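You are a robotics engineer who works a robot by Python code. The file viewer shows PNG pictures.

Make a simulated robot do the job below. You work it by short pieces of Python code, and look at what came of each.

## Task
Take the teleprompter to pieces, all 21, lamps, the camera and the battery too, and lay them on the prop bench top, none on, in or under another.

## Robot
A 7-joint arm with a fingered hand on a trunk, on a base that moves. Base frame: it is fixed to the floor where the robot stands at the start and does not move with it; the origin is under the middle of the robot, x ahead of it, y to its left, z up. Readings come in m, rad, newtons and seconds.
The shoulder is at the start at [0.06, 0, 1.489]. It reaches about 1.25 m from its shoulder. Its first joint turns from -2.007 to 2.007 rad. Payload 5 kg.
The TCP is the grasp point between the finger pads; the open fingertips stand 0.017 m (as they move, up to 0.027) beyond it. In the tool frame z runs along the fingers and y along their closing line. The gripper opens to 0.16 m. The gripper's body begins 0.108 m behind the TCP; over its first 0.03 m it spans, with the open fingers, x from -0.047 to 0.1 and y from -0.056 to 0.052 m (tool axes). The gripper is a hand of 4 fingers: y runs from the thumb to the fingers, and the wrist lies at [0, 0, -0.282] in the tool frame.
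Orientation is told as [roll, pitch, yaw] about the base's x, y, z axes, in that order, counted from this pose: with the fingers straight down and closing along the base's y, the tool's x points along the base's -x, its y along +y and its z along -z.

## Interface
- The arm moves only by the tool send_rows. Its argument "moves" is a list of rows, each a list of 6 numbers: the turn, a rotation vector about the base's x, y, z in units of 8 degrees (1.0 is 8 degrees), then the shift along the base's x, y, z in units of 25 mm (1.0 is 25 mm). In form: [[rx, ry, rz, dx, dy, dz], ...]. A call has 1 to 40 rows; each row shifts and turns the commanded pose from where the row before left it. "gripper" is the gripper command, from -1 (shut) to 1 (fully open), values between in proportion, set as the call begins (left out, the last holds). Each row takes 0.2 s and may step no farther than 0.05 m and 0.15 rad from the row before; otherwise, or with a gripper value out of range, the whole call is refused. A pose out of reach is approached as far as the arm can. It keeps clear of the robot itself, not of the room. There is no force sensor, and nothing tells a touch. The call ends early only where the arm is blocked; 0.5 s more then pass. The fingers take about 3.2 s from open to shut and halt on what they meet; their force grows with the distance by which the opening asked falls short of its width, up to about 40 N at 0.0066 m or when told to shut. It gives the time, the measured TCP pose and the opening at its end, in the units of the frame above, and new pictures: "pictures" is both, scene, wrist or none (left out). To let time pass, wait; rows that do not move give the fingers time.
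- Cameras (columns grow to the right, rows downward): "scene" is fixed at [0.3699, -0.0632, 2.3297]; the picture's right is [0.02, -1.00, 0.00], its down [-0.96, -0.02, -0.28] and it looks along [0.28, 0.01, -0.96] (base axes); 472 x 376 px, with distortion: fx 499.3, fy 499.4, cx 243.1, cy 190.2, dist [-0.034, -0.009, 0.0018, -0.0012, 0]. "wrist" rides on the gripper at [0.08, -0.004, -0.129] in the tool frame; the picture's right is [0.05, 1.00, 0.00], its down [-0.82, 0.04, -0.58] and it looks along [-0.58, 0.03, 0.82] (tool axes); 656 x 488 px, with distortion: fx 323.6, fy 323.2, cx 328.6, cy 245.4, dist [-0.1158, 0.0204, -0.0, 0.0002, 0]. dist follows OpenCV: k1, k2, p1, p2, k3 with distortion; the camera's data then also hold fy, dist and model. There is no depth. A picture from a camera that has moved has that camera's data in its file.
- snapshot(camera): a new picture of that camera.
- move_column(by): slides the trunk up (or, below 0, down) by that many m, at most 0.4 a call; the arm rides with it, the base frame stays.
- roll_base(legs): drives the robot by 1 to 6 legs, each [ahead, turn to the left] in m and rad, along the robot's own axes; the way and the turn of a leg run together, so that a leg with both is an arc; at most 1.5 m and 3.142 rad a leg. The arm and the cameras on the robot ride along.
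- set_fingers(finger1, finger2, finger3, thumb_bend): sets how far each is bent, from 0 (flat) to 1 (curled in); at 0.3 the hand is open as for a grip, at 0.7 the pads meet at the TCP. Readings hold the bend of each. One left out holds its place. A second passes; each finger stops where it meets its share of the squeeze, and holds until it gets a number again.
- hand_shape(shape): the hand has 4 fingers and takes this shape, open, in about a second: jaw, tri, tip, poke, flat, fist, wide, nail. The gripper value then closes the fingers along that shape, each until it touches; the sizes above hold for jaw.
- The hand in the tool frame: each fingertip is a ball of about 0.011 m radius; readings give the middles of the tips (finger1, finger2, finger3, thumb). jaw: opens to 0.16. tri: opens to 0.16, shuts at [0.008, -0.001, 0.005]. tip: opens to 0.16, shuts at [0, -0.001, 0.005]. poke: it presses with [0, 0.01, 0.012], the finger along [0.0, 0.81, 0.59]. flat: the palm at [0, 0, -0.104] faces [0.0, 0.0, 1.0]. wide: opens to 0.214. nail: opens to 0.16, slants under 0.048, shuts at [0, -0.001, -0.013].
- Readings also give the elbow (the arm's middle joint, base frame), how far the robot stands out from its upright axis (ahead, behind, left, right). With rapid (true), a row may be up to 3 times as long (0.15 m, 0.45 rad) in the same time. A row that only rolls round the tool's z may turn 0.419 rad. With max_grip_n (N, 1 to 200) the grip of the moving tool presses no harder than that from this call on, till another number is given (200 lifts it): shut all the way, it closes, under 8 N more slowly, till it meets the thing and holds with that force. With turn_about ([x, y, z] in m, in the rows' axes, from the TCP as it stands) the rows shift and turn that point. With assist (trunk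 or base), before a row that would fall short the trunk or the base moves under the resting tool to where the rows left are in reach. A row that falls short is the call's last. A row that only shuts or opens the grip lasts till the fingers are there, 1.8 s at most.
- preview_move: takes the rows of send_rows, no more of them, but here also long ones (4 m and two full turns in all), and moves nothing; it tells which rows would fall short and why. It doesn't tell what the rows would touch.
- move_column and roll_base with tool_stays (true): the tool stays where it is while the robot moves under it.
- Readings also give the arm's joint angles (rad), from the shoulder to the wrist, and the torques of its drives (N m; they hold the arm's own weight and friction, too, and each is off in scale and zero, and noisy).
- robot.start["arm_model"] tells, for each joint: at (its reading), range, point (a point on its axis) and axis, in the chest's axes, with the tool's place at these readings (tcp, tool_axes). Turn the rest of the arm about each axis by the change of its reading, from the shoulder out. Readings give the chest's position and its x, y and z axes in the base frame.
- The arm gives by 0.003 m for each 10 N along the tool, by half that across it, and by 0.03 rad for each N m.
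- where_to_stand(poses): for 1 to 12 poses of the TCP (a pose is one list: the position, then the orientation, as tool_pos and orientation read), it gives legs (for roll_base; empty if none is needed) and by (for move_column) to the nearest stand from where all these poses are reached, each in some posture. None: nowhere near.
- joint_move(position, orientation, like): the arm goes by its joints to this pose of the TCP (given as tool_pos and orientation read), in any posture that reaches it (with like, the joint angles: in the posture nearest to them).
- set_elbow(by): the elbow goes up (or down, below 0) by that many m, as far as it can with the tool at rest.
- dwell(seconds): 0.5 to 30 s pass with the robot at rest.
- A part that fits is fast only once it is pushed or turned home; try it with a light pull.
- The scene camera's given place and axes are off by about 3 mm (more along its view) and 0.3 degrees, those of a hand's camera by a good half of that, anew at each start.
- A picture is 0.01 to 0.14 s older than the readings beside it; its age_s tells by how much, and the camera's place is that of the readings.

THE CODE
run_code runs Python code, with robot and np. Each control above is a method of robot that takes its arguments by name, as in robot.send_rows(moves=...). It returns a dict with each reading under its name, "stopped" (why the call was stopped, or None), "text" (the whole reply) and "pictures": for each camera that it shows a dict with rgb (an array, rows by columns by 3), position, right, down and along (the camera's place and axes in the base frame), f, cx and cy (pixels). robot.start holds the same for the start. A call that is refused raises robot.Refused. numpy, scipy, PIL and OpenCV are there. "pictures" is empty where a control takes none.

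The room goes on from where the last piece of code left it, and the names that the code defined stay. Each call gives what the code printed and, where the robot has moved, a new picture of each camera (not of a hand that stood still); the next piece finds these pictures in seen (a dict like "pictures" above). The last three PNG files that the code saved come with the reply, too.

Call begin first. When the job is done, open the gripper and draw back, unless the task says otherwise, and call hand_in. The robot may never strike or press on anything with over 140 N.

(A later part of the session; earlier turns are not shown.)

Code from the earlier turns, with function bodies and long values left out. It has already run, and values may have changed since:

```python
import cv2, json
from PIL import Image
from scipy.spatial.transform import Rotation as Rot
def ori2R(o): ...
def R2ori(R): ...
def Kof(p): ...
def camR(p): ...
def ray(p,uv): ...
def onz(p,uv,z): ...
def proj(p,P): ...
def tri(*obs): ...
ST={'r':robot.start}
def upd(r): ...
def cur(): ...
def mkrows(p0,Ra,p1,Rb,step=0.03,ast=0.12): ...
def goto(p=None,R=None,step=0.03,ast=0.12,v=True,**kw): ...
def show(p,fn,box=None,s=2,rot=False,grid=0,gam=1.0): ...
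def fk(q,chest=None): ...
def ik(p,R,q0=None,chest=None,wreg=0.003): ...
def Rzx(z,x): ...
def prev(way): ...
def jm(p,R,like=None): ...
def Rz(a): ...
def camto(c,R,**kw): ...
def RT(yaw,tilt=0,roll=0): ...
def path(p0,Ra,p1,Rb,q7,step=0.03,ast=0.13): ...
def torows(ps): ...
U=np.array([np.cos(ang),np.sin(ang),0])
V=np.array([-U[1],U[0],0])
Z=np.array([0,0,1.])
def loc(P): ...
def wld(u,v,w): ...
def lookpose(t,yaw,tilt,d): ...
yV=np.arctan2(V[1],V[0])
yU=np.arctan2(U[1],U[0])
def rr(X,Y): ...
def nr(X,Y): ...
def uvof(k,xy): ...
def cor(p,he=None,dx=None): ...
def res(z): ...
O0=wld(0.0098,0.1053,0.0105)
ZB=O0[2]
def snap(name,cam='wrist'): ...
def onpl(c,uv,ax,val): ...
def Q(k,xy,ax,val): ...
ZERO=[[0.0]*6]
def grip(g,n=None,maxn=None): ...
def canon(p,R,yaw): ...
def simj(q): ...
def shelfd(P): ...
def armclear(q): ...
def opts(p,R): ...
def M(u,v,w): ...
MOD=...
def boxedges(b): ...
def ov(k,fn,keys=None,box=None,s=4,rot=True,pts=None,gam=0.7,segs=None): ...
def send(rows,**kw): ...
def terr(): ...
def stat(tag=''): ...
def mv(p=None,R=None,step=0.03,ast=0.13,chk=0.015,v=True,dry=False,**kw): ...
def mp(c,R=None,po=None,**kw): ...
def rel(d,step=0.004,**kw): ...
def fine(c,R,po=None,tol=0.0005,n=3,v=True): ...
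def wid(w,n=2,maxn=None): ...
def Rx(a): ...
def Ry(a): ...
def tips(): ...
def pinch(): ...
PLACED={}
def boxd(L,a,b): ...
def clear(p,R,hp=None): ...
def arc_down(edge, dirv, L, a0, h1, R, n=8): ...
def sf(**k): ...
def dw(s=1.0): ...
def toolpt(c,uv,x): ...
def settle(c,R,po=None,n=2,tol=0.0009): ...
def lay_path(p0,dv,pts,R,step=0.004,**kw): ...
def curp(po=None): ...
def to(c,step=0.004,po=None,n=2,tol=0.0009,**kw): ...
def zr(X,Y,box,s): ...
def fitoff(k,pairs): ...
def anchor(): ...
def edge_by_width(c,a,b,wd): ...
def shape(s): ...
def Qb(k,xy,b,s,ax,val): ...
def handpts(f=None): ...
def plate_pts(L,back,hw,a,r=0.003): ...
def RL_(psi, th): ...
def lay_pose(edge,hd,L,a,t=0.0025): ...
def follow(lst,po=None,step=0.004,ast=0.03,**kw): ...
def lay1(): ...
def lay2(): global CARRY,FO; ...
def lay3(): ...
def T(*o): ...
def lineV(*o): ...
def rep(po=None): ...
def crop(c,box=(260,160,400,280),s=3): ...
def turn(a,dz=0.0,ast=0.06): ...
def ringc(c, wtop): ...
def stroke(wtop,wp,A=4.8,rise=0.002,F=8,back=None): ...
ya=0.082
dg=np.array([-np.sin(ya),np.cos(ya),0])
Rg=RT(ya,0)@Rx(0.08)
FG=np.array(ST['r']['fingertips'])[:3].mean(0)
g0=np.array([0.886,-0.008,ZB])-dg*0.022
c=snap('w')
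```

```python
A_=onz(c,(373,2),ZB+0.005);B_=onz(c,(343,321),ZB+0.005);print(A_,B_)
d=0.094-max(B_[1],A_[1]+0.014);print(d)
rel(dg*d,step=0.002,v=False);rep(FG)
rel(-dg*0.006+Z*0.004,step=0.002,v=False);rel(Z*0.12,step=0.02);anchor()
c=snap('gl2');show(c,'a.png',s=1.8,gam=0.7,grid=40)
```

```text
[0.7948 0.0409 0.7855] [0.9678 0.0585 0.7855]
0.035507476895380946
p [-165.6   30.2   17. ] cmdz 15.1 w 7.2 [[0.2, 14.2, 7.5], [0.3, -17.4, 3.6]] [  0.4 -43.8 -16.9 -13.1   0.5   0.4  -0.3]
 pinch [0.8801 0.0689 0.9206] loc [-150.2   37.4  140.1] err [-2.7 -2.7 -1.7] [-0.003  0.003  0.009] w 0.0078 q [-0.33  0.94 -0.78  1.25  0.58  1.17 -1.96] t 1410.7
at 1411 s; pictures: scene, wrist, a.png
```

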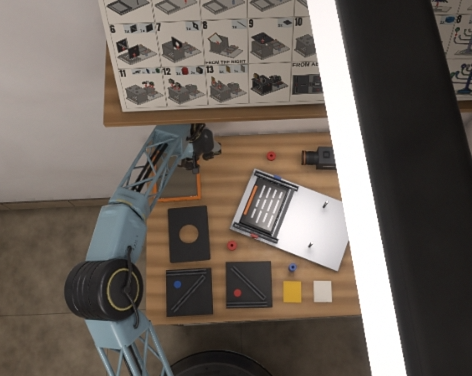

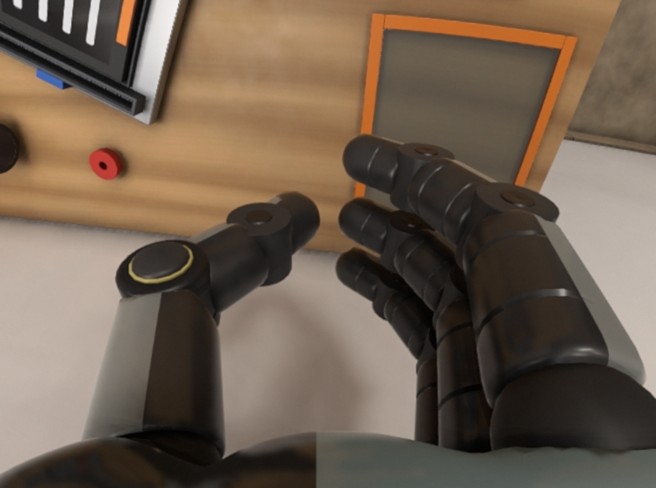

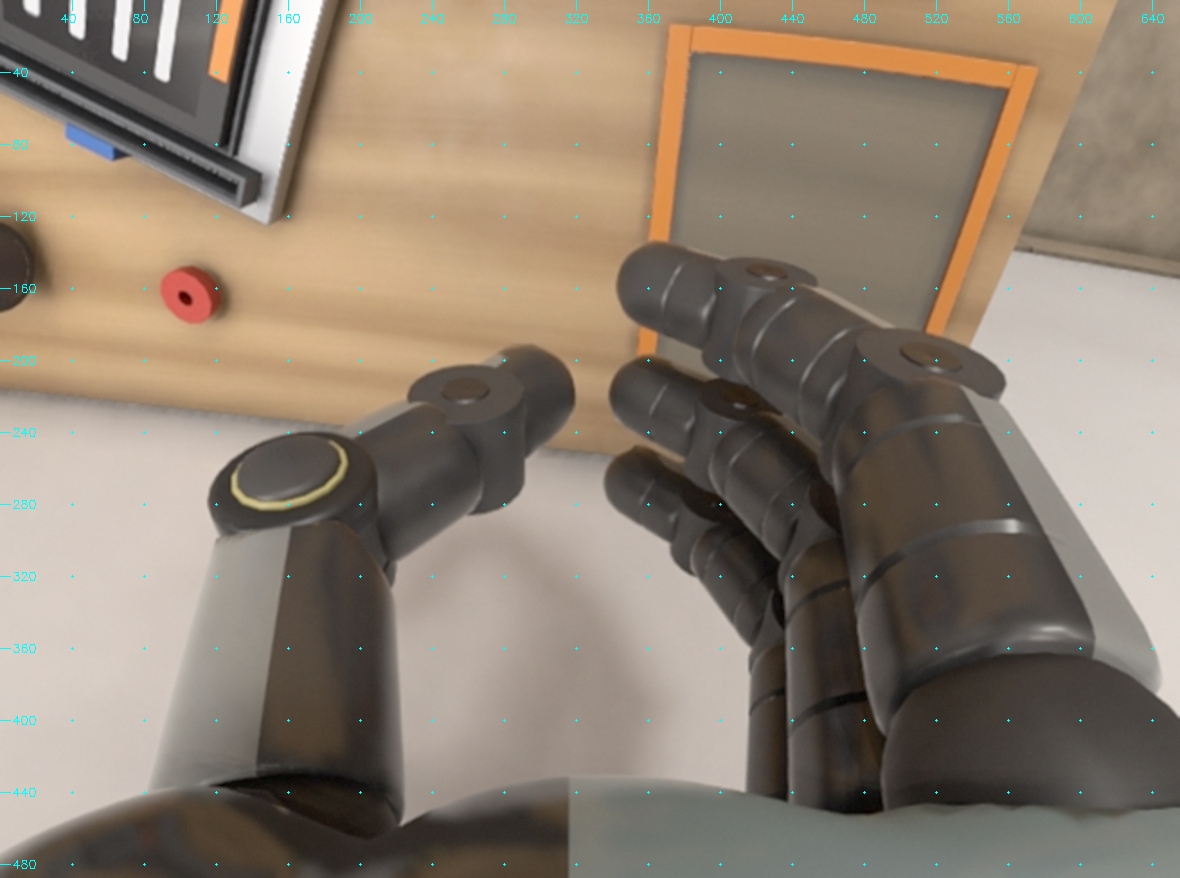

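```python
for nm,uv,h in(('g',(372,14),0.005),('g',(577,37),0.005),('g',(355,196),0.005),('basec',(150,124),0.014),('edge',(618,0),0),('edge',(541,190),0)):
    X=onz(c,uv,ZB+h);print(nm,np.round(X,4),np.round(loc(X)*1000,1))
PLACED['glass']=(0.778,0.968,0.076,0.243,0.005)
mp((0.78,-0.06,0.94),RT(yV,0),step=0.025)
ims=[];FP={}
for b,tb in((0.3,0.3),(0.2,0.15),(0.4,0.9),(0.5,1.0),(0.6,1.0),(0.7,0.3),(0.8,0.3)):
    robot.set_fingers(finger1=b,finger2=b,finger3=b,thumb_bend=tb);dw(3.0);r=ST['r'];FP[b]=np.array(r['fingertips'])
    print(b,tb,r['bend'],np.round(FP[b][[1,3]]*1000,1).tolist())
    ims.append(cv2.resize((255*(snap('w')['rgb'][100:440]/255.)**0.5).astype(np.uint8),None,fx=0.9,fy=0.9))
ims.append(ims[0]*0)
Image.fromarray(np.vstack([np.hstack(ims[i:i+2]) for i in range(0,8,2)])).save('a.png')
```

```text
g [0.7896 0.0748 0.7855] [-123.7  -49.4    5. ]
g [0.7745 0.2243 0.7855] [-258.3 -116.3    5. ]
g [0.9331 0.0891 0.7855] [-187.8   79.9    5. ]
basec [ 0.8909 -0.0952  0.7945] [ -0.5 105.4  14. ]
edge [0.7459 0.2448 0.7805] [-267.3 -150.3    0. ]
edge [0.8962 0.2577 0.7805] [-332.5  -14.3    0. ]
 pinch [ 0.78   -0.0619  0.9409] loc [  7.6 -10.  160.4] err [2.1 1.  0.8] [-0.005  0.006  0.007] w 0.0078 q [-0.27  0.79 -0.87  1.57  0.67  1.1  -1.84] t 1412.5
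0.3 0.3 [0.3, 0.3, 0.3, 0.29] [[-0.1, 90.2, 6.5], [-0.8, -93.5, 4.0]]
0.2 0.15 [0.2, 0.21, 0.2, 0.13] [[-0.4, 103.5, -0.2], [0.2, -106.4, -3.9]]
0.4 0.9 [0.4, 0.4, 0.4, 0.9] [[0.1, 70.9, 7.0], [-1.0, 22.2, -22.9]]
0.5 1.0 [0.5, 0.5, 0.5, 1.0] [[0.8, 51.4, 6.4], [0.3, 30.0, -49.9]]
0.6 1.0 [0.6, 0.6, 0.6, 1.0] [[0.1, 31.9, 5.7], [-0.1, 30.6, -43.0]]
0.7 0.3 [0.7, 0.7, 0.7, 0.3] [[-0.1, 10.8, 5.7], [0.2, -95.3, 3.0]]
0.8 0.3 [0.8, 0.8, 0.8, 0.3] [[0.0, -9.0, -10.3], [0.2, -95.3, 3.0]]
at 1442 s; pictures: scene, wrist, a.png
```

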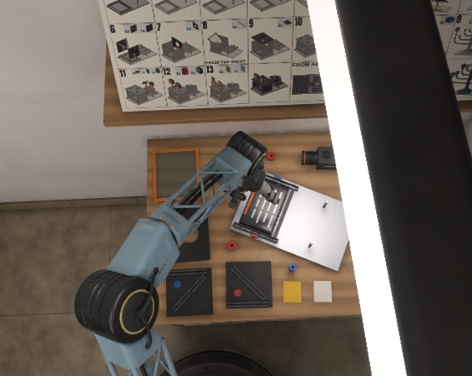

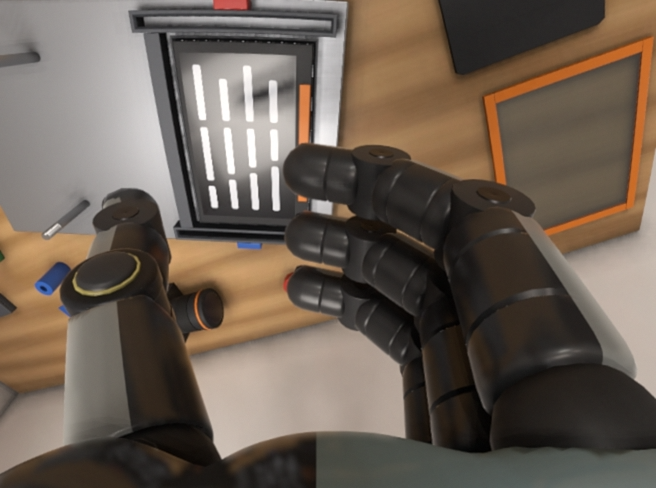

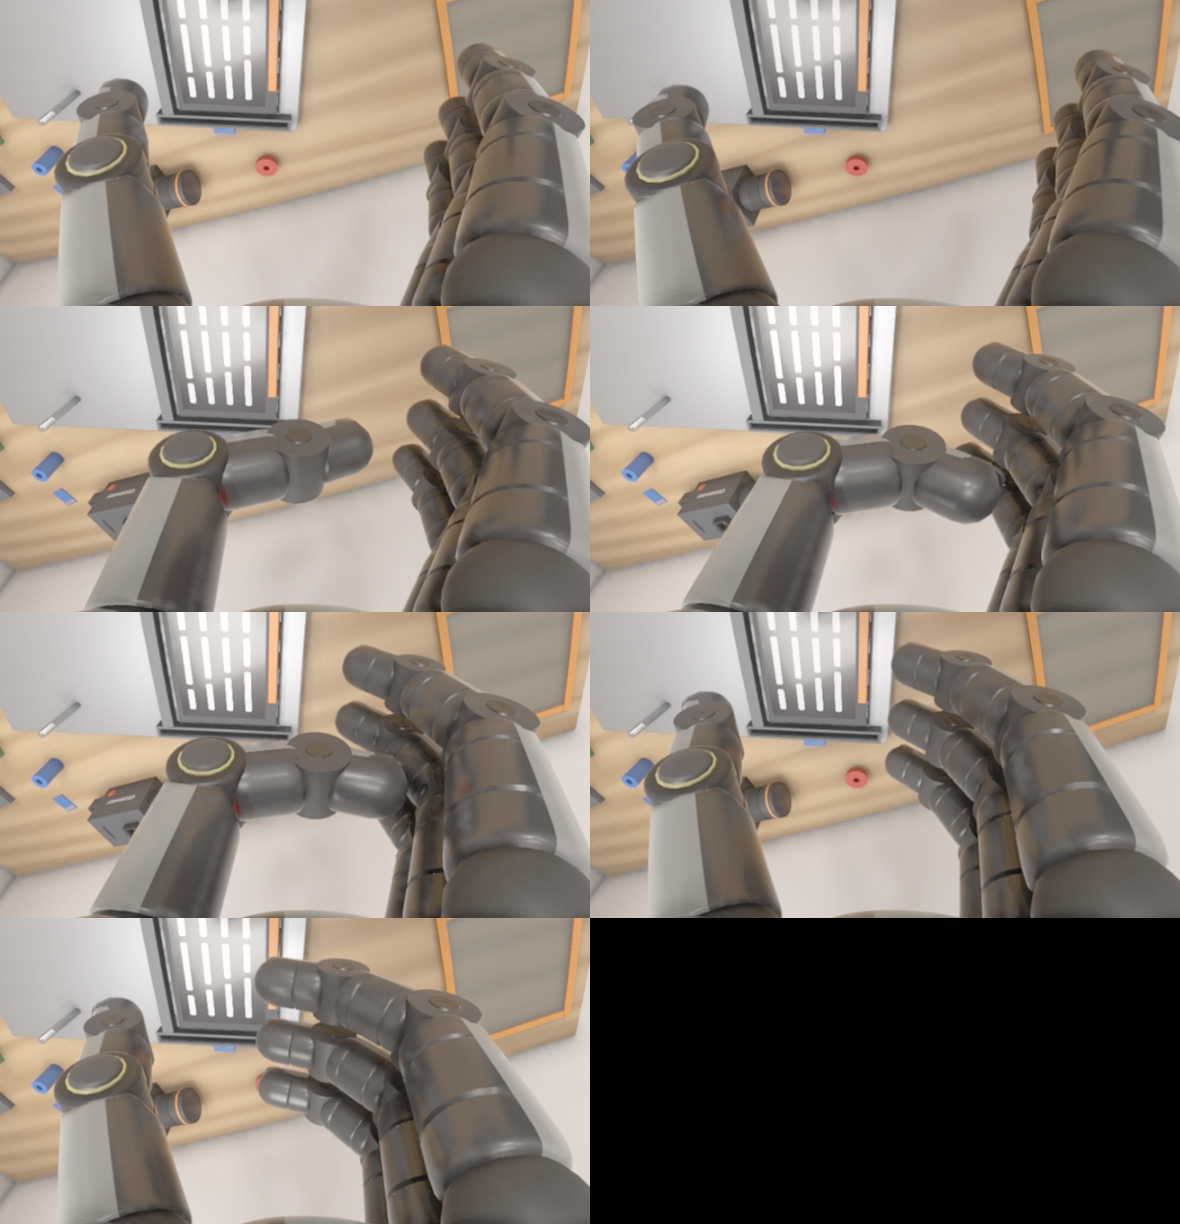

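```python
robot.set_fingers(finger1=0.3,finger2=0.3,finger3=0.3,thumb_bend=0.03);dw(4.0);print(ST['r']['fingertips'])
def fo(): return np.array(ST['r']['fingertips'])[:3].mean(0)
F0=np.array([0,0.0905,0.006]);Rt=RL_(yU,1.52)
mp(M(6,0,70),Rt,po=F0,step=0.02,chk=0.008)
to(M(6,0,36),po=F0,step=0.006);print(tips())
c=snap('tb1');MOD['tablet']=(23,127,-78,78,14,24);MOD['rim']=(19.5,130.5,-81.5,81.5,14,18.5)
ov('tb1','a.png',['tablet'],box=(250,0,656,400),s=2.5,rot=False,gam=0.55)
```

```text
[[0.0297, 0.0914, 0.0056], [-0.0006, 0.0905, 0.0065], [-0.0297, 0.0907, 0.0058], [0.0, -0.1122, -0.0082]]
 pinch [ 0.7526 -0.1587  0.8667] loc [107.8  -1.5  86.2] err [ 2.3 -1.9  4.3] [-0.004  0.005  0.01 ] w 0.1903 q [-0.14  0.87 -0.82  1.62  0.69  0.97 -1.97] t 1448.6
to pinch [ 0.7589 -0.1582  0.8284] loc [105.1   4.3  47.9] err [1.2 3.5 1.7] [-0.004  0.005  0.01 ] w 0.1903 q [-0.13  0.92 -0.79  1.62  0.72  0.93 -1.98] t 1451.2
[[  5.  -26.8  36.9]
 [  5.6   3.5  35.9]
 [  5.1  32.6  36.5]
 [207.4   5.1  60. ]]
at 1451 s; pictures: scene, wrist, a.png
```

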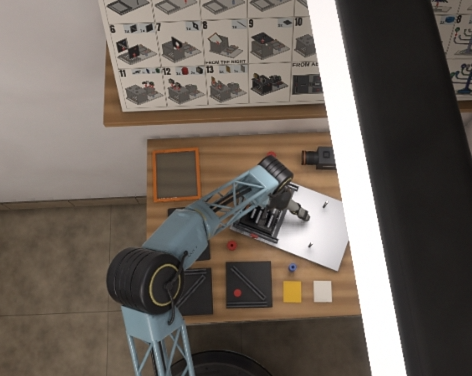

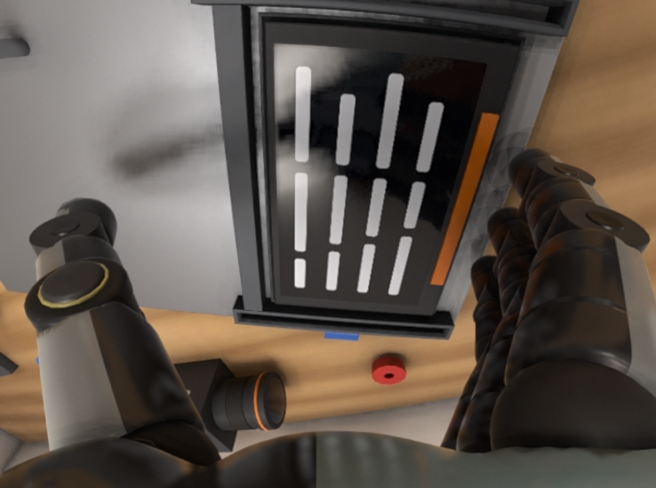

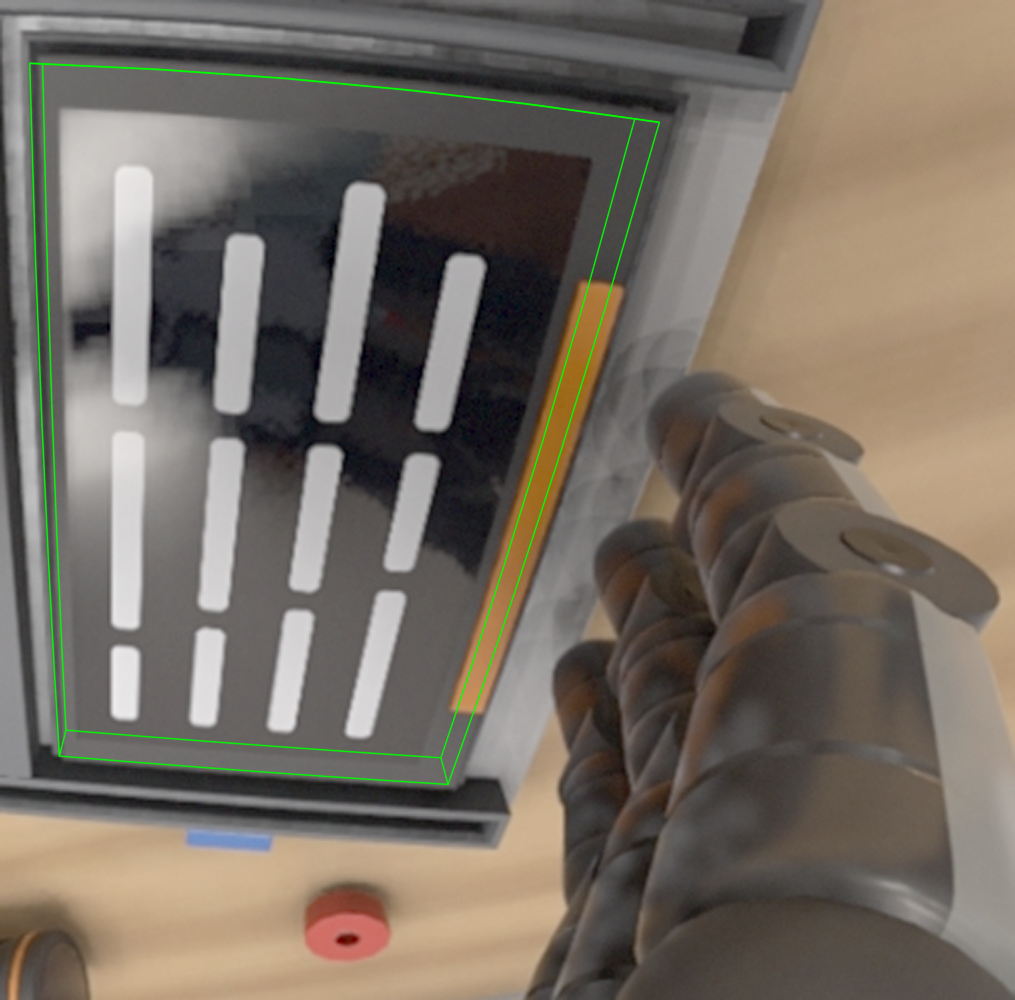

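```python
def rf():
    r=ST['r'];print('tips',np.round(tips()[:3][:,[0,2]],1).tolist(),'bend',r['bend'],'lag',np.round(loc(O0+cur()[0]-ST['cmd'][0])*1000,1),np.round(r['joint torques'],1))
to(M(6,0,27),po=F0,step=0.003,n=1);rf()
send(ZERO,max_grip_n=12)
upd(robot.set_fingers(finger1=0.37,finger2=0.37,finger3=0.37));rf();dw(1.0);rf()
c=snap('w');show(c,'a.png',box=(400,0,600,340),s=3,gam=0.5)
```

```text
to pinch [ 0.7559 -0.1569  0.8186] loc [105.    1.   38.1] err [-0.5  2.5  0.3] [-0.004  0.005  0.01 ] w 0.1903 q [-0.13  0.93 -0.8   1.63  0.74  0.92 -2.  ] t 1453.0
tips [[4.8, 27.1], [5.5, 26.1], [4.9, 26.7]] bend [0.3, 0.3, 0.3, 0.02] lag [-0.5  2.5  0.3] [  3.2 -41.1 -21.1 -13.6  -0.1   0.2  -0.2]
tips [[7.8, 27.2], [8.0, 26.5], [7.2, 26.1]] bend [0.32, 0.31, 0.31, 0.03] lag [-0.5  2.5  0.3] [  2.5 -41.5 -20.1 -14.2   0.    0.1  -0.4]
tips [[13.5, 29.1], [15.5, 28.3], [14.2, 28.2]] bend [0.35, 0.35, 0.35, 0.28] lag [-1.4  2.4  1.7] [  6.9 -38.3 -23.  -13.4  -0.8  -0.3  -0.4]
at 1455 s; pictures: scene, wrist, a.png
```

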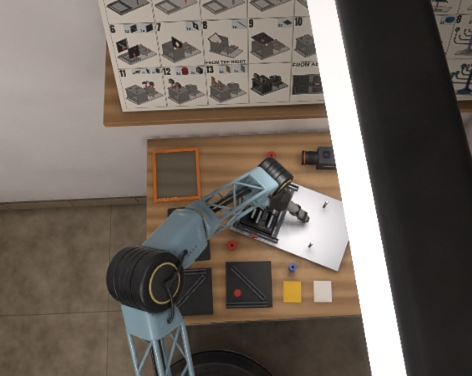

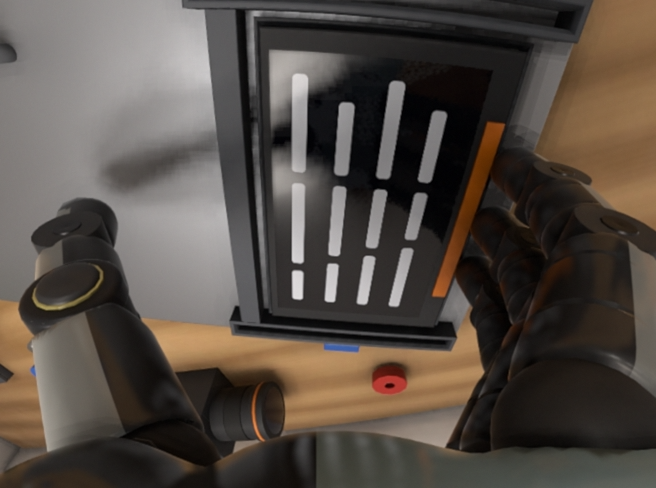

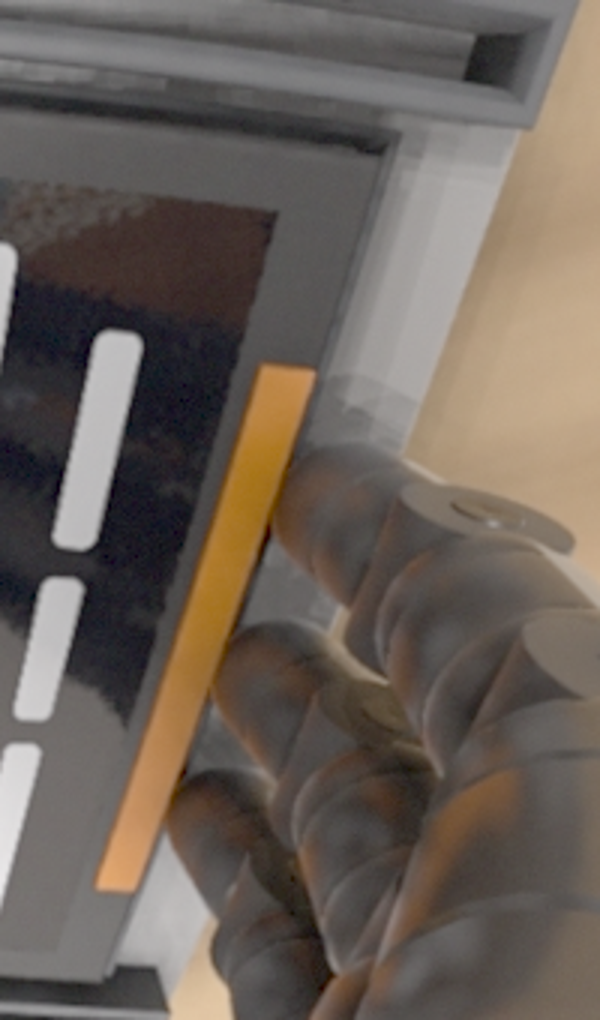

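```python
upd(robot.set_fingers(finger1=0.42,finger2=0.42,finger3=0.42));dw(1.0);rf()
def cr2(c): return cv2.resize((255*(c['rgb'][20:340,400:600]/255.)**0.5).astype(np.uint8),None,fx=2,fy=2,interpolation=cv2.INTER_CUBIC)
ims=[cr2(snap('w'))]
for i in range(2):
    rel(Z*0.003,step=0.001,v=False);rf();ims.append(cr2(snap('w')))
Image.fromarray(np.hstack(ims)).save('a.png')
```

```text
tips [[15.9, 28.5], [14.9, 29.1], [15.3, 28.8]] bend [0.37, 0.37, 0.37, 0.3] lag [-4.   2.4  2.1] [ 12.3 -38.8 -25.2 -10.9  -1.8  -1.   -0.5]
tips [[16.3, 28.3], [15.2, 28.9], [16.6, 27.8]] bend [0.37, 0.37, 0.37, 0.3] lag [-3.7  0.8 -0.8] [  9.6 -39.4 -25.9 -12.9  -1.6  -0.5  -0.5]
tips [[17.5, 35.2], [18.1, 35.4], [17.5, 34.9]] bend [0.38, 0.38, 0.38, 0.3] lag [-3.7  0.7  2.4] [ 10.4 -39.2 -21.7 -12.3  -1.   -0.4  -0.4]
at 1460 s; pictures: scene, wrist, a.png
```

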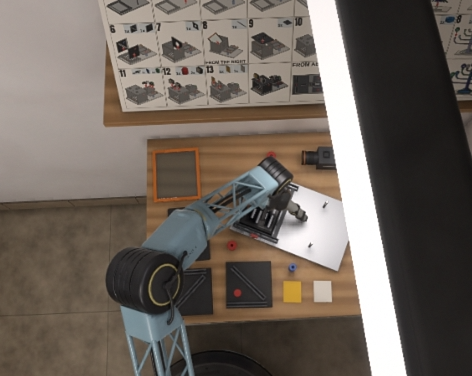

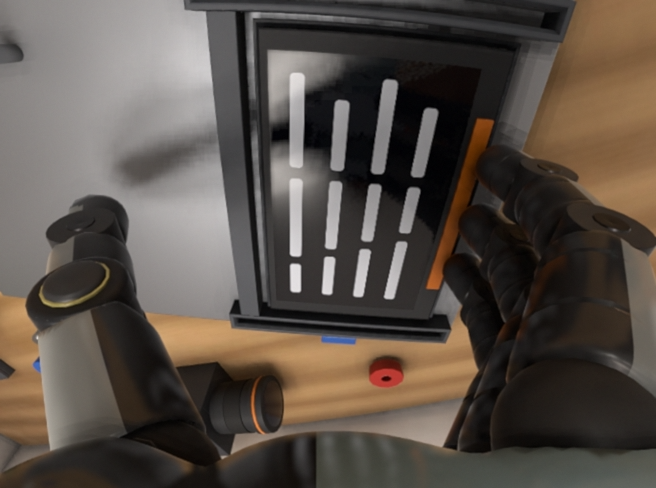

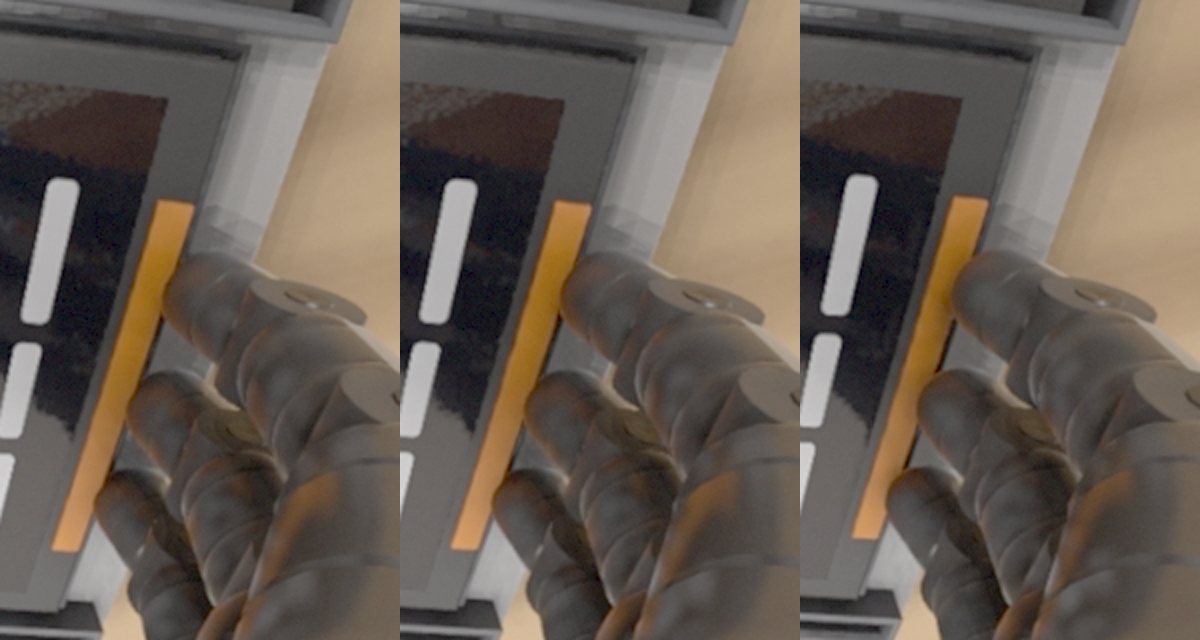

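```python
upd(robot.set_fingers(finger1=0.3,finger2=0.3,finger3=0.3));dw(1.5);rf()
def tq(n=6):
    T_=[]
    for i in range(n): dw(0.5);T_.append(ST['r']['joint torques'])
    return np.mean(T_,0),np.std(T_,0)
def Jv(q,pt):
    p0,R0_=fk(q)[:2];l=R0_.T@(pt-p0);J=[]
    for i in range(7):
        d=np.array(q,float);d[i]+=1e-4;p1,R1=fk(d)[:2];J.append((p1+R1@l-pt)/1e-4)
    return np.array(J)
to(M(6,0,29),po=F0,step=0.002,n=1);rf()
T0,S0=tq(10);print(T0,S0)
print(np.round(Jv(ST['r']['joint angles'],curp(F0))@np.array([U,V,Z]).T,3))
c=snap('tb2');show(c,'a.png',box=(440,10,600,170),s=6,gam=0.5,grid=20)
```

```text
tips [[20.9, 33.5], [19.5, 32.1], [20.3, 33.1]] bend [0.37, 0.37, 0.37, 0.3] lag [-1.   1.   2.9] [  5.5 -35.4 -19.2 -12.4  -0.5  -0.3  -0.4]
to pinch [ 0.7547 -0.1613  0.818 ] loc [109.5   1.4  37.5] err [-0.3  0.7  4. ] [-0.001  0.02   0.009] w 0.1809 q [-0.12  0.92 -0.78  1.63  0.74  0.92 -2.  ] t 1463.6
tips [[15.4, 26.8], [14.8, 26.5], [14.2, 27.1]] bend [0.34, 0.34, 0.34, 0.29] lag [-0.3  0.7  4. ] [  6.9 -35.3 -20.4 -11.8  -0.6  -0.5  -0.4]
[  6.834 -35.471 -19.753 -11.296  -0.638  -0.733  -0.285] [0.6395 0.8454 0.4241 0.7805 0.1102 0.0773 0.075 ]
[[ 0.668  0.164 -0.075]
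 [ 0.107 -0.215 -0.752]
 [-0.654 -0.221 -0.305]
 [ 0.193 -0.478 -0.369]
 [-0.26   0.151 -0.016]
 [-0.169 -0.261 -0.04 ]
 [-0.05   0.092 -0.075]]
at 1469 s; pictures: scene, wrist, a.png
```

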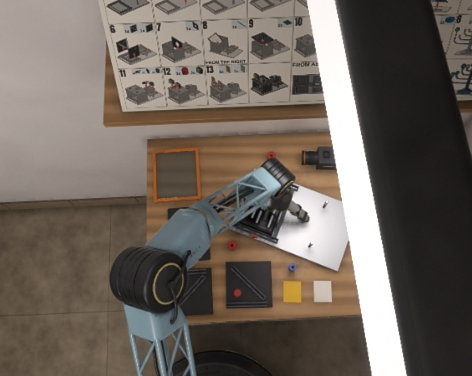

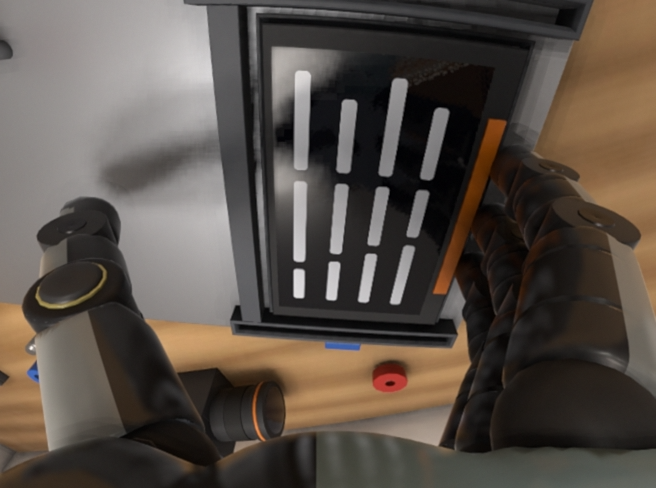

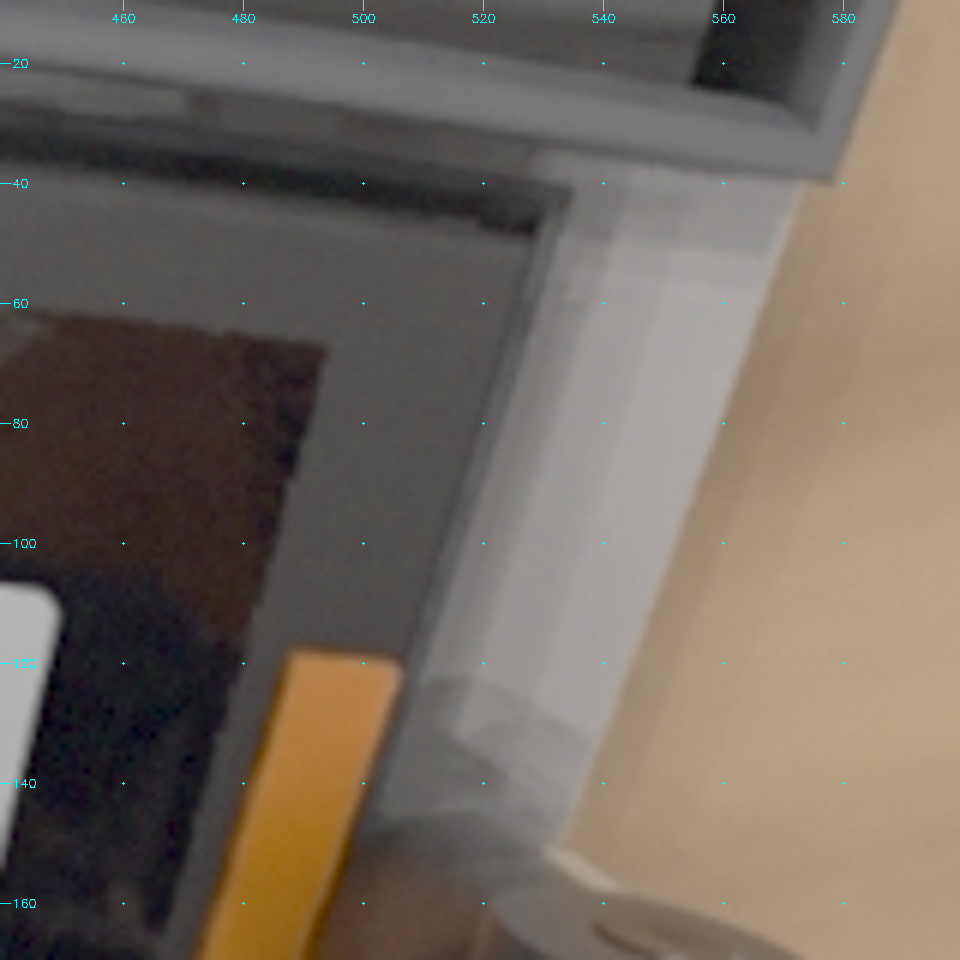

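```python
rel(-U*0.008+Z*0.008,step=0.002,v=False);rf();dw(2);rf();print(ST['r']['fingertips'],ST['r']['shape'])
T0,S0=tq(8);print(T0)
```

```text
tips [[1.7, 32.3], [-0.2, 32.2], [1.1, 32.0]] bend [0.3, 0.3, 0.3, 0.02] lag [1.9 1.3 1. ] [  3.5 -40.1 -19.2 -15.   -0.    0.6  -0.3]
tips [[1.7, 32.4], [-0.2, 32.3], [1.1, 32.1]] bend [0.3, 0.3, 0.3, 0.0] lag [2.  1.2 0.9] [  5.  -40.8 -20.3 -12.9  -0.1   0.1  -0.4]
[[0.03, 0.0896, 0.0068], [-0.0002, 0.0912, 0.0067], [-0.0299, 0.0896, 0.0069], [0.0, -0.1108, -0.0075]] fingers
[  3.1225 -40.7825 -19.3225 -14.245    0.0062   0.19    -0.38  ]
at 1476 s; pictures: scene, wrist
```

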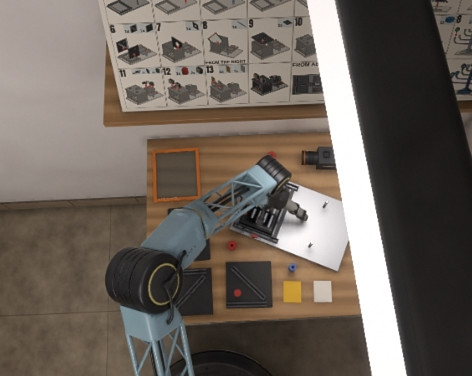

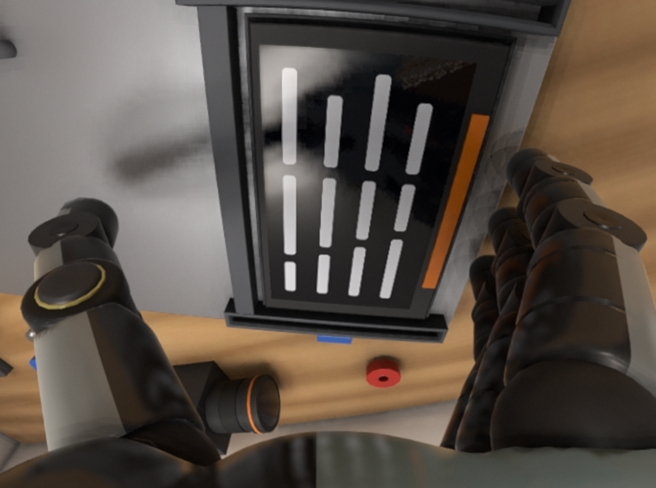

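```python
def force(n=4):
    t,_=tq(n);J=Jv(ST['r']['joint angles'],curp(fo()))@np.array([U,V,Z]).T
    Wt=1/np.array([0.9,0.9,0.8,0.8,0.2,0.25,0.15])
    return np.round(np.linalg.lstsq(J*Wt[:,None],(t-T0)*Wt,rcond=None)[0],1)
def cr3(c,box=(470,20,560,150),s=4): return cv2.resize((255*(c['rgb'][box[1]:box[3],box[0]:box[2]]/255.)**0.45).astype(np.uint8),None,fx=s,fy=s,interpolation=cv2.INTER_CUBIC)
def rr(): print('tips',np.round(tips()[:3][:,[0,2]].mean(0),1),'bend',ST['r']['bend'][:3],'lag',np.round(loc(O0+cur()[0]-ST['cmd'][0])*1000,1),'F on tablet',force())
to(M(7,0,26.5),po=F0,step=0.002,n=1);rr()
upd(robot.set_fingers(finger1=0.42,finger2=0.42,finger3=0.42));dw(2.0);rr()
ims=[cr3(snap('k0'))]
for i in range(5):
    rel(Z*0.0012,step=0.001,v=False);rr();ims.append(cr3(snap('k%d'%(i+1))))
Image.fromarray(np.vstack([np.hstack(ims[:3]),np.hstack(ims[3:])])).save('a.png')
```

```text
to pinch [ 0.7558 -0.1561  0.8185] loc [104.2   0.7  38. ] err [0.5 1.3 1.5] [-0.002  0.004  0.01 ] w 0.1886 q [-0.13  0.93 -0.8   1.62  0.74  0.92 -2.  ] t 1478.5
tips [ 6.2 26.2] bend [0.3, 0.3, 0.3] lag [0.5 1.3 1.5] F on tablet [ 0.4 -0.1  0.8]
tips [14.1 28.3] bend [0.35, 0.35, 0.35] lag [-1.1  2.7  2.3] F on tablet [ 4.4  0.5 -1.6]
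tips [14.  29.8] bend [0.35, 0.35, 0.35] lag [-1.2  1.8  2.7] F on tablet [ 3.9 -0.1 -2.2]
tips [14.1 29.9] bend [0.35, 0.35, 0.35] lag [-1.2  1.5  1.8] F on tablet [ 3.7  0.1 -0. ]
tips [15.2 29.7] bend [0.35, 0.35, 0.35] lag [-0.1  0.9  0.7] F on tablet [ 3.  -0.  -0.5]
tips [15.2 29.9] bend [0.35, 0.36, 0.35] lag [-0.3  1.2 -0.4] F on tablet [3.  0.5 0.2]
tips [15.7 33.1] bend [0.35, 0.36, 0.35] lag [0.1 2.  1.6] F on tablet [ 3.3  0.6 -0. ]
at 1499 s; pictures: scene, wrist, a.png
```

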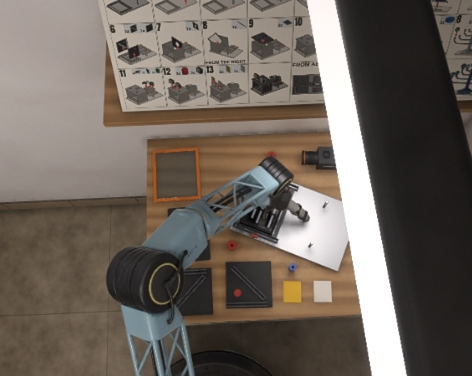

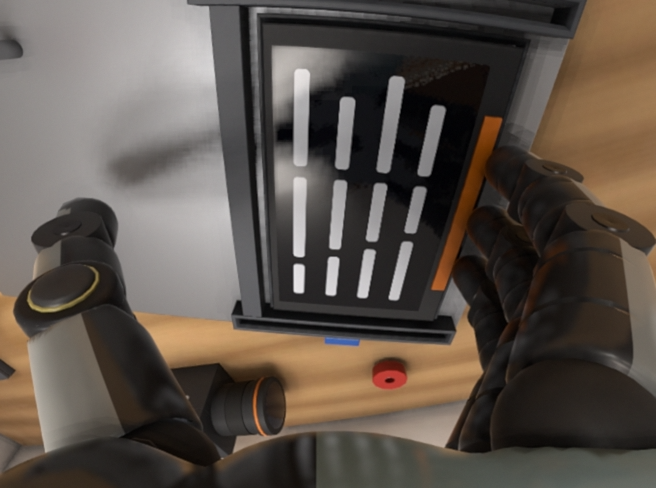

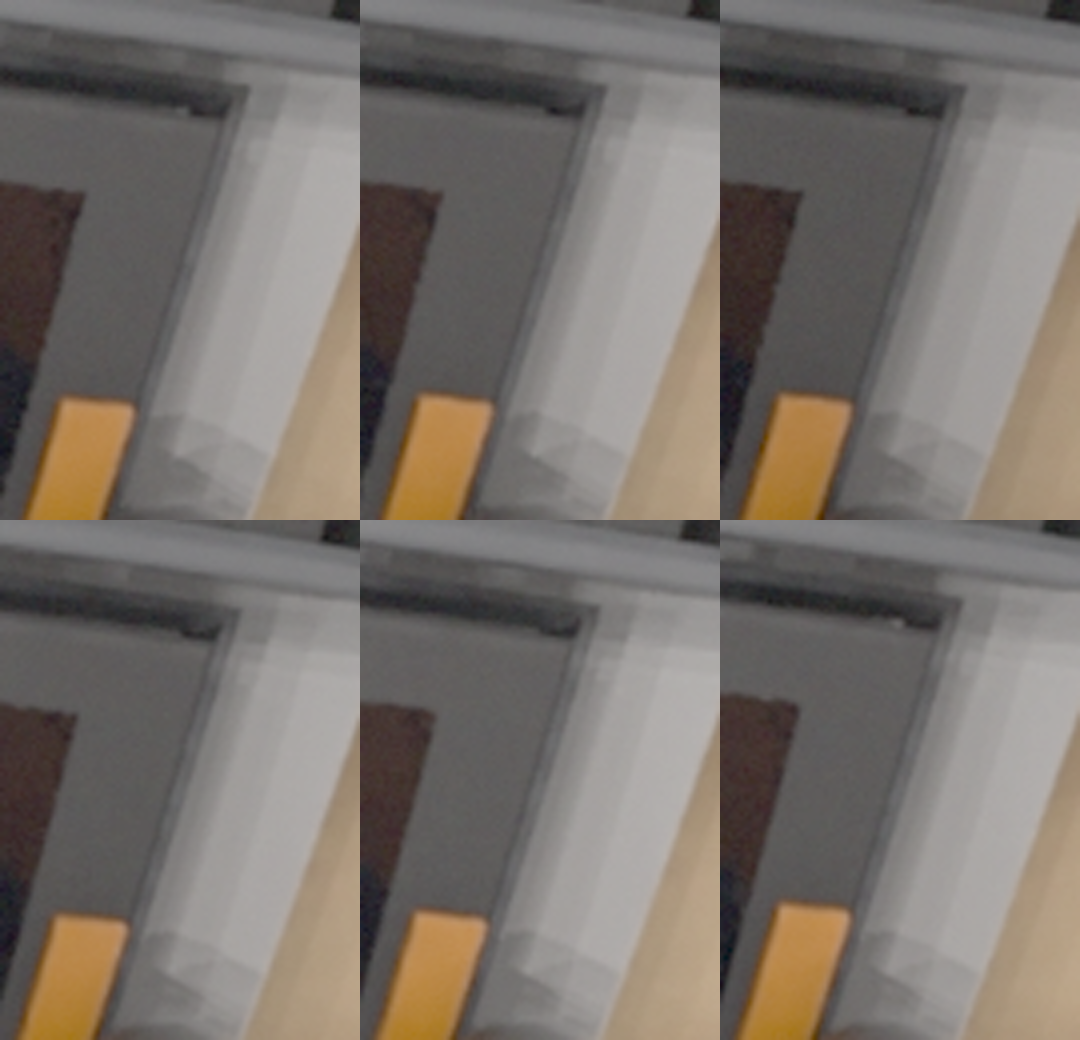

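```python
ims=[]
for i in range(3):
    rel(Z*0.002+U*0.0005,step=0.001,v=False);rr();ims.append(cr3(snap('k%d'%(i+6)),(440,20,560,280),3))
Image.fromarray(np.hstack(ims)).save('a.png')
```

```text
tips [16.4 34. ] bend [0.36, 0.36, 0.35] lag [-0.6  2.5  0.5] F on tablet [ 2.   0.4 -1.7]
tips [19.9 37.2] bend [0.37, 0.37, 0.35] lag [0.7 1.4 1.9] F on tablet [ 0.8 -0.2 -0.3]
tips [23.4 37.7] bend [0.38, 0.4, 0.35] lag [0.7 2.  0.6] F on tablet [ 1.9  0.1 -0.9]
at 1508 s; pictures: scene, wrist, a.png
```

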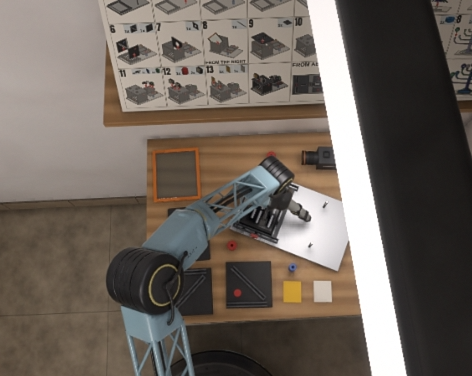

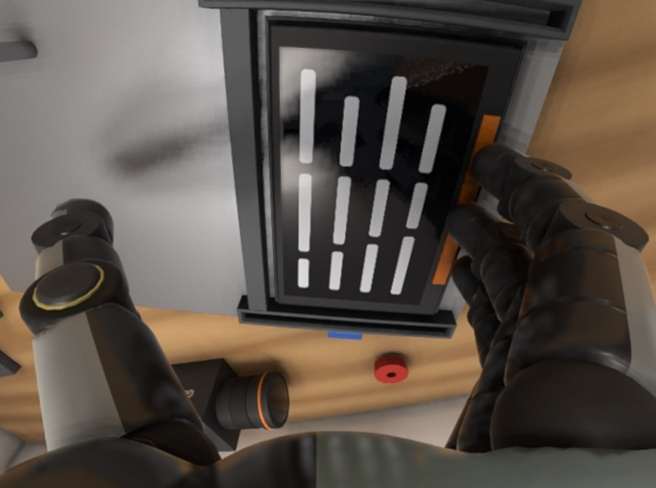

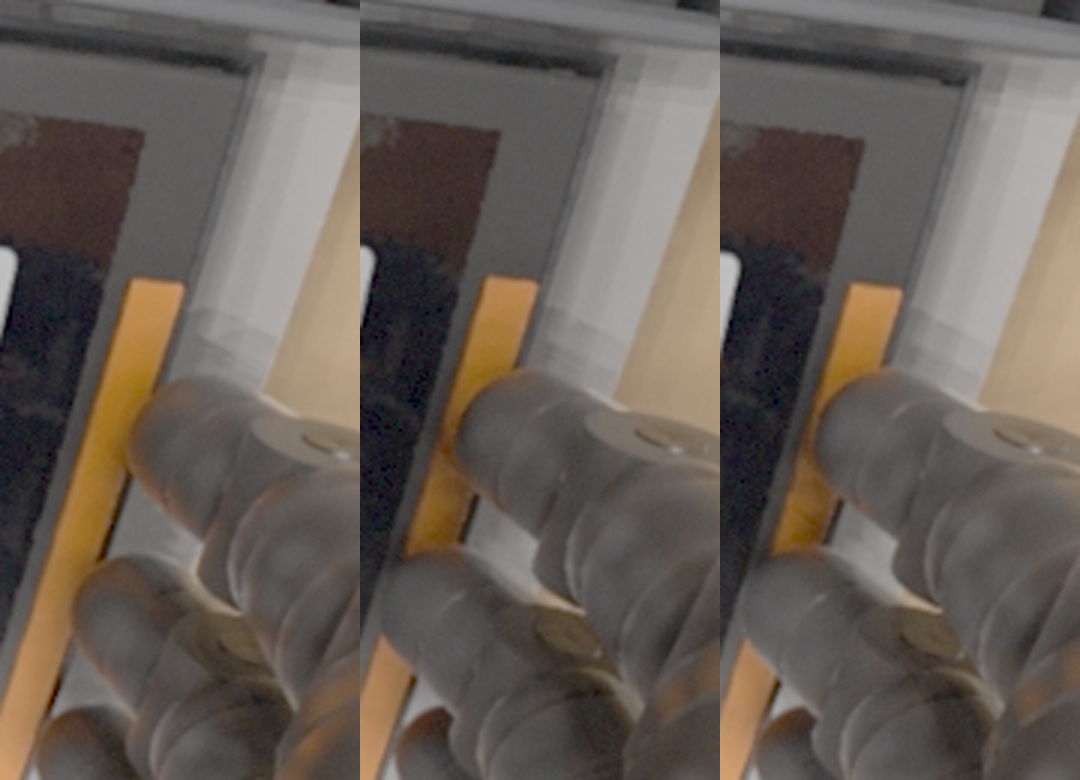

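```python
rel(Z*0.03,step=0.006,v=False);anchor()
shape('jaw');wid(0.136,8,25)
Rv=RT(yV,0)
mp(M(85,0,55),Rv,chk=0.005)
to(M(85,0,36),step=0.005);print(tips())
to(M(85,0,29),step=0.002,n=1);print(tips());T0,_=tq(6)
```

```text
pinch [ 0.7622 -0.1356  0.8363] loc [82.8 -0.7 55.8] err [-0.9 -0.4  1.5] [-0.004 -0.003  0.01 ] w 0.135 q [-0.13  0.89 -0.79  1.62  0.74  0.96 -2.  ] t 1513.5
to pinch [ 0.7625 -0.1359  0.816 ] loc [82.9 -0.2 35.5] err [-1.7 -0.4  1.7] [-0.004 -0.003  0.012] w 0.135 q [-0.11  0.92 -0.77  1.62  0.75  0.93 -2.01] t 1514.9
[[  6.6 -30.2  34.7]
 [  4.4  -1.3  35. ]
 [  5.7  28.6  33.6]
 [164.2   0.9  36. ]]
to pinch [ 0.7623 -0.138   0.8086] loc [85.   0.3 28.1] err [0.4 0.3 1.3] [-0.003 -0.002  0.011] w 0.135 q [-0.1   0.92 -0.76  1.63  0.76  0.92 -2.01] t 1516.2
[[  8.7 -29.7  27.3]
 [  6.4  -0.7  27.6]
 [  7.8  29.2  26.4]
 [166.3   1.3  28.6]]
at 1519 s; pictures: scene, wrist
```

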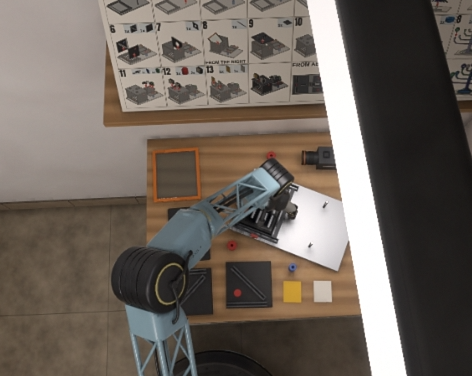

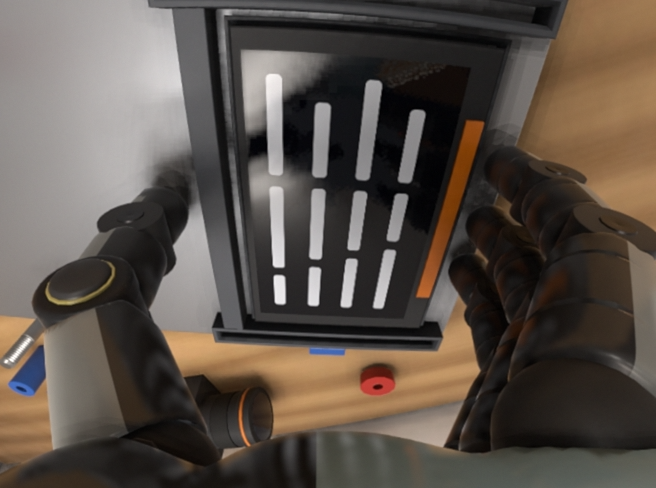

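```python
grip(-1,8,25);print(tips());rr();print(ST['r']['gripper_width'])
def rotV(a,pt,dp=np.zeros(3),ast=0.008):
    # a>0 raises the -U side (clockwise seen with U to the right), about world point pt
    p0,Ra=ST['cmd'];n=max(1,int(np.ceil(abs(a)/ast)));ps=[ST['cmd']];ax=np.cross(Z,U)
    for i in range(1,n+1):
        Q=Rot.from_rotvec(ax*a*i/n).as_matrix();ps.append((pt+Q@(p0-pt)+dp*i/n,Q@Ra))
    r=send(torows(ps)+ZERO);assert not r['stopped'],r['text']
print(Rot.from_rotvec(np.cross(Z,U)*0.1).as_matrix()@(-U))
TH=ST['cmd'][0]+ST['cmd'][1]@np.array(ST['r']['fingertips'])[3]
ims=[cr3(snap('k0'),(420,20,540,280),2.5)]
for i in range(3):
    rotV(0.016,TH);rr();print(tips()[3]);ims.append(cr3(snap('k%d'%(i+1)),(420,20,540,280),2.5))
Image.fromarray(np.hstack(ims)).save('a.png')
```

```text
[[ 17.  -30.9  29.8]
 [ 17.6  -0.1  29.2]
 [ 16.7  29.4  28.5]
 [158.3   1.4  31. ]]
tips [17.1 29.2] bend [0.4, 0.41, 0.41] lag [0.2 0.2 2.7] F on tablet [ 2.6  0.1 -3.2]
0.1163
[0.3517 0.9308 0.0998]
tips [18.2 30. ] bend [0.41, 0.41, 0.41] lag [0.9 0.  1.5] F on tablet [ 0.   1.1 -6.3]
[156.5   0.1  30.5]
tips [17.9 33.5] bend [0.41, 0.42, 0.42] lag [-0.9 -0.7  2.2] F on tablet [-0.3  0.7 -4.1]
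[156.1   0.   29.8]
tips [19.5 35. ] bend [0.42, 0.42, 0.42] lag [0.  0.8 2.4] F on tablet [-2.3  0.  -2.6]
[157.1   1.5  30.4]
at 1536 s; pictures: scene, wrist, a.png
```

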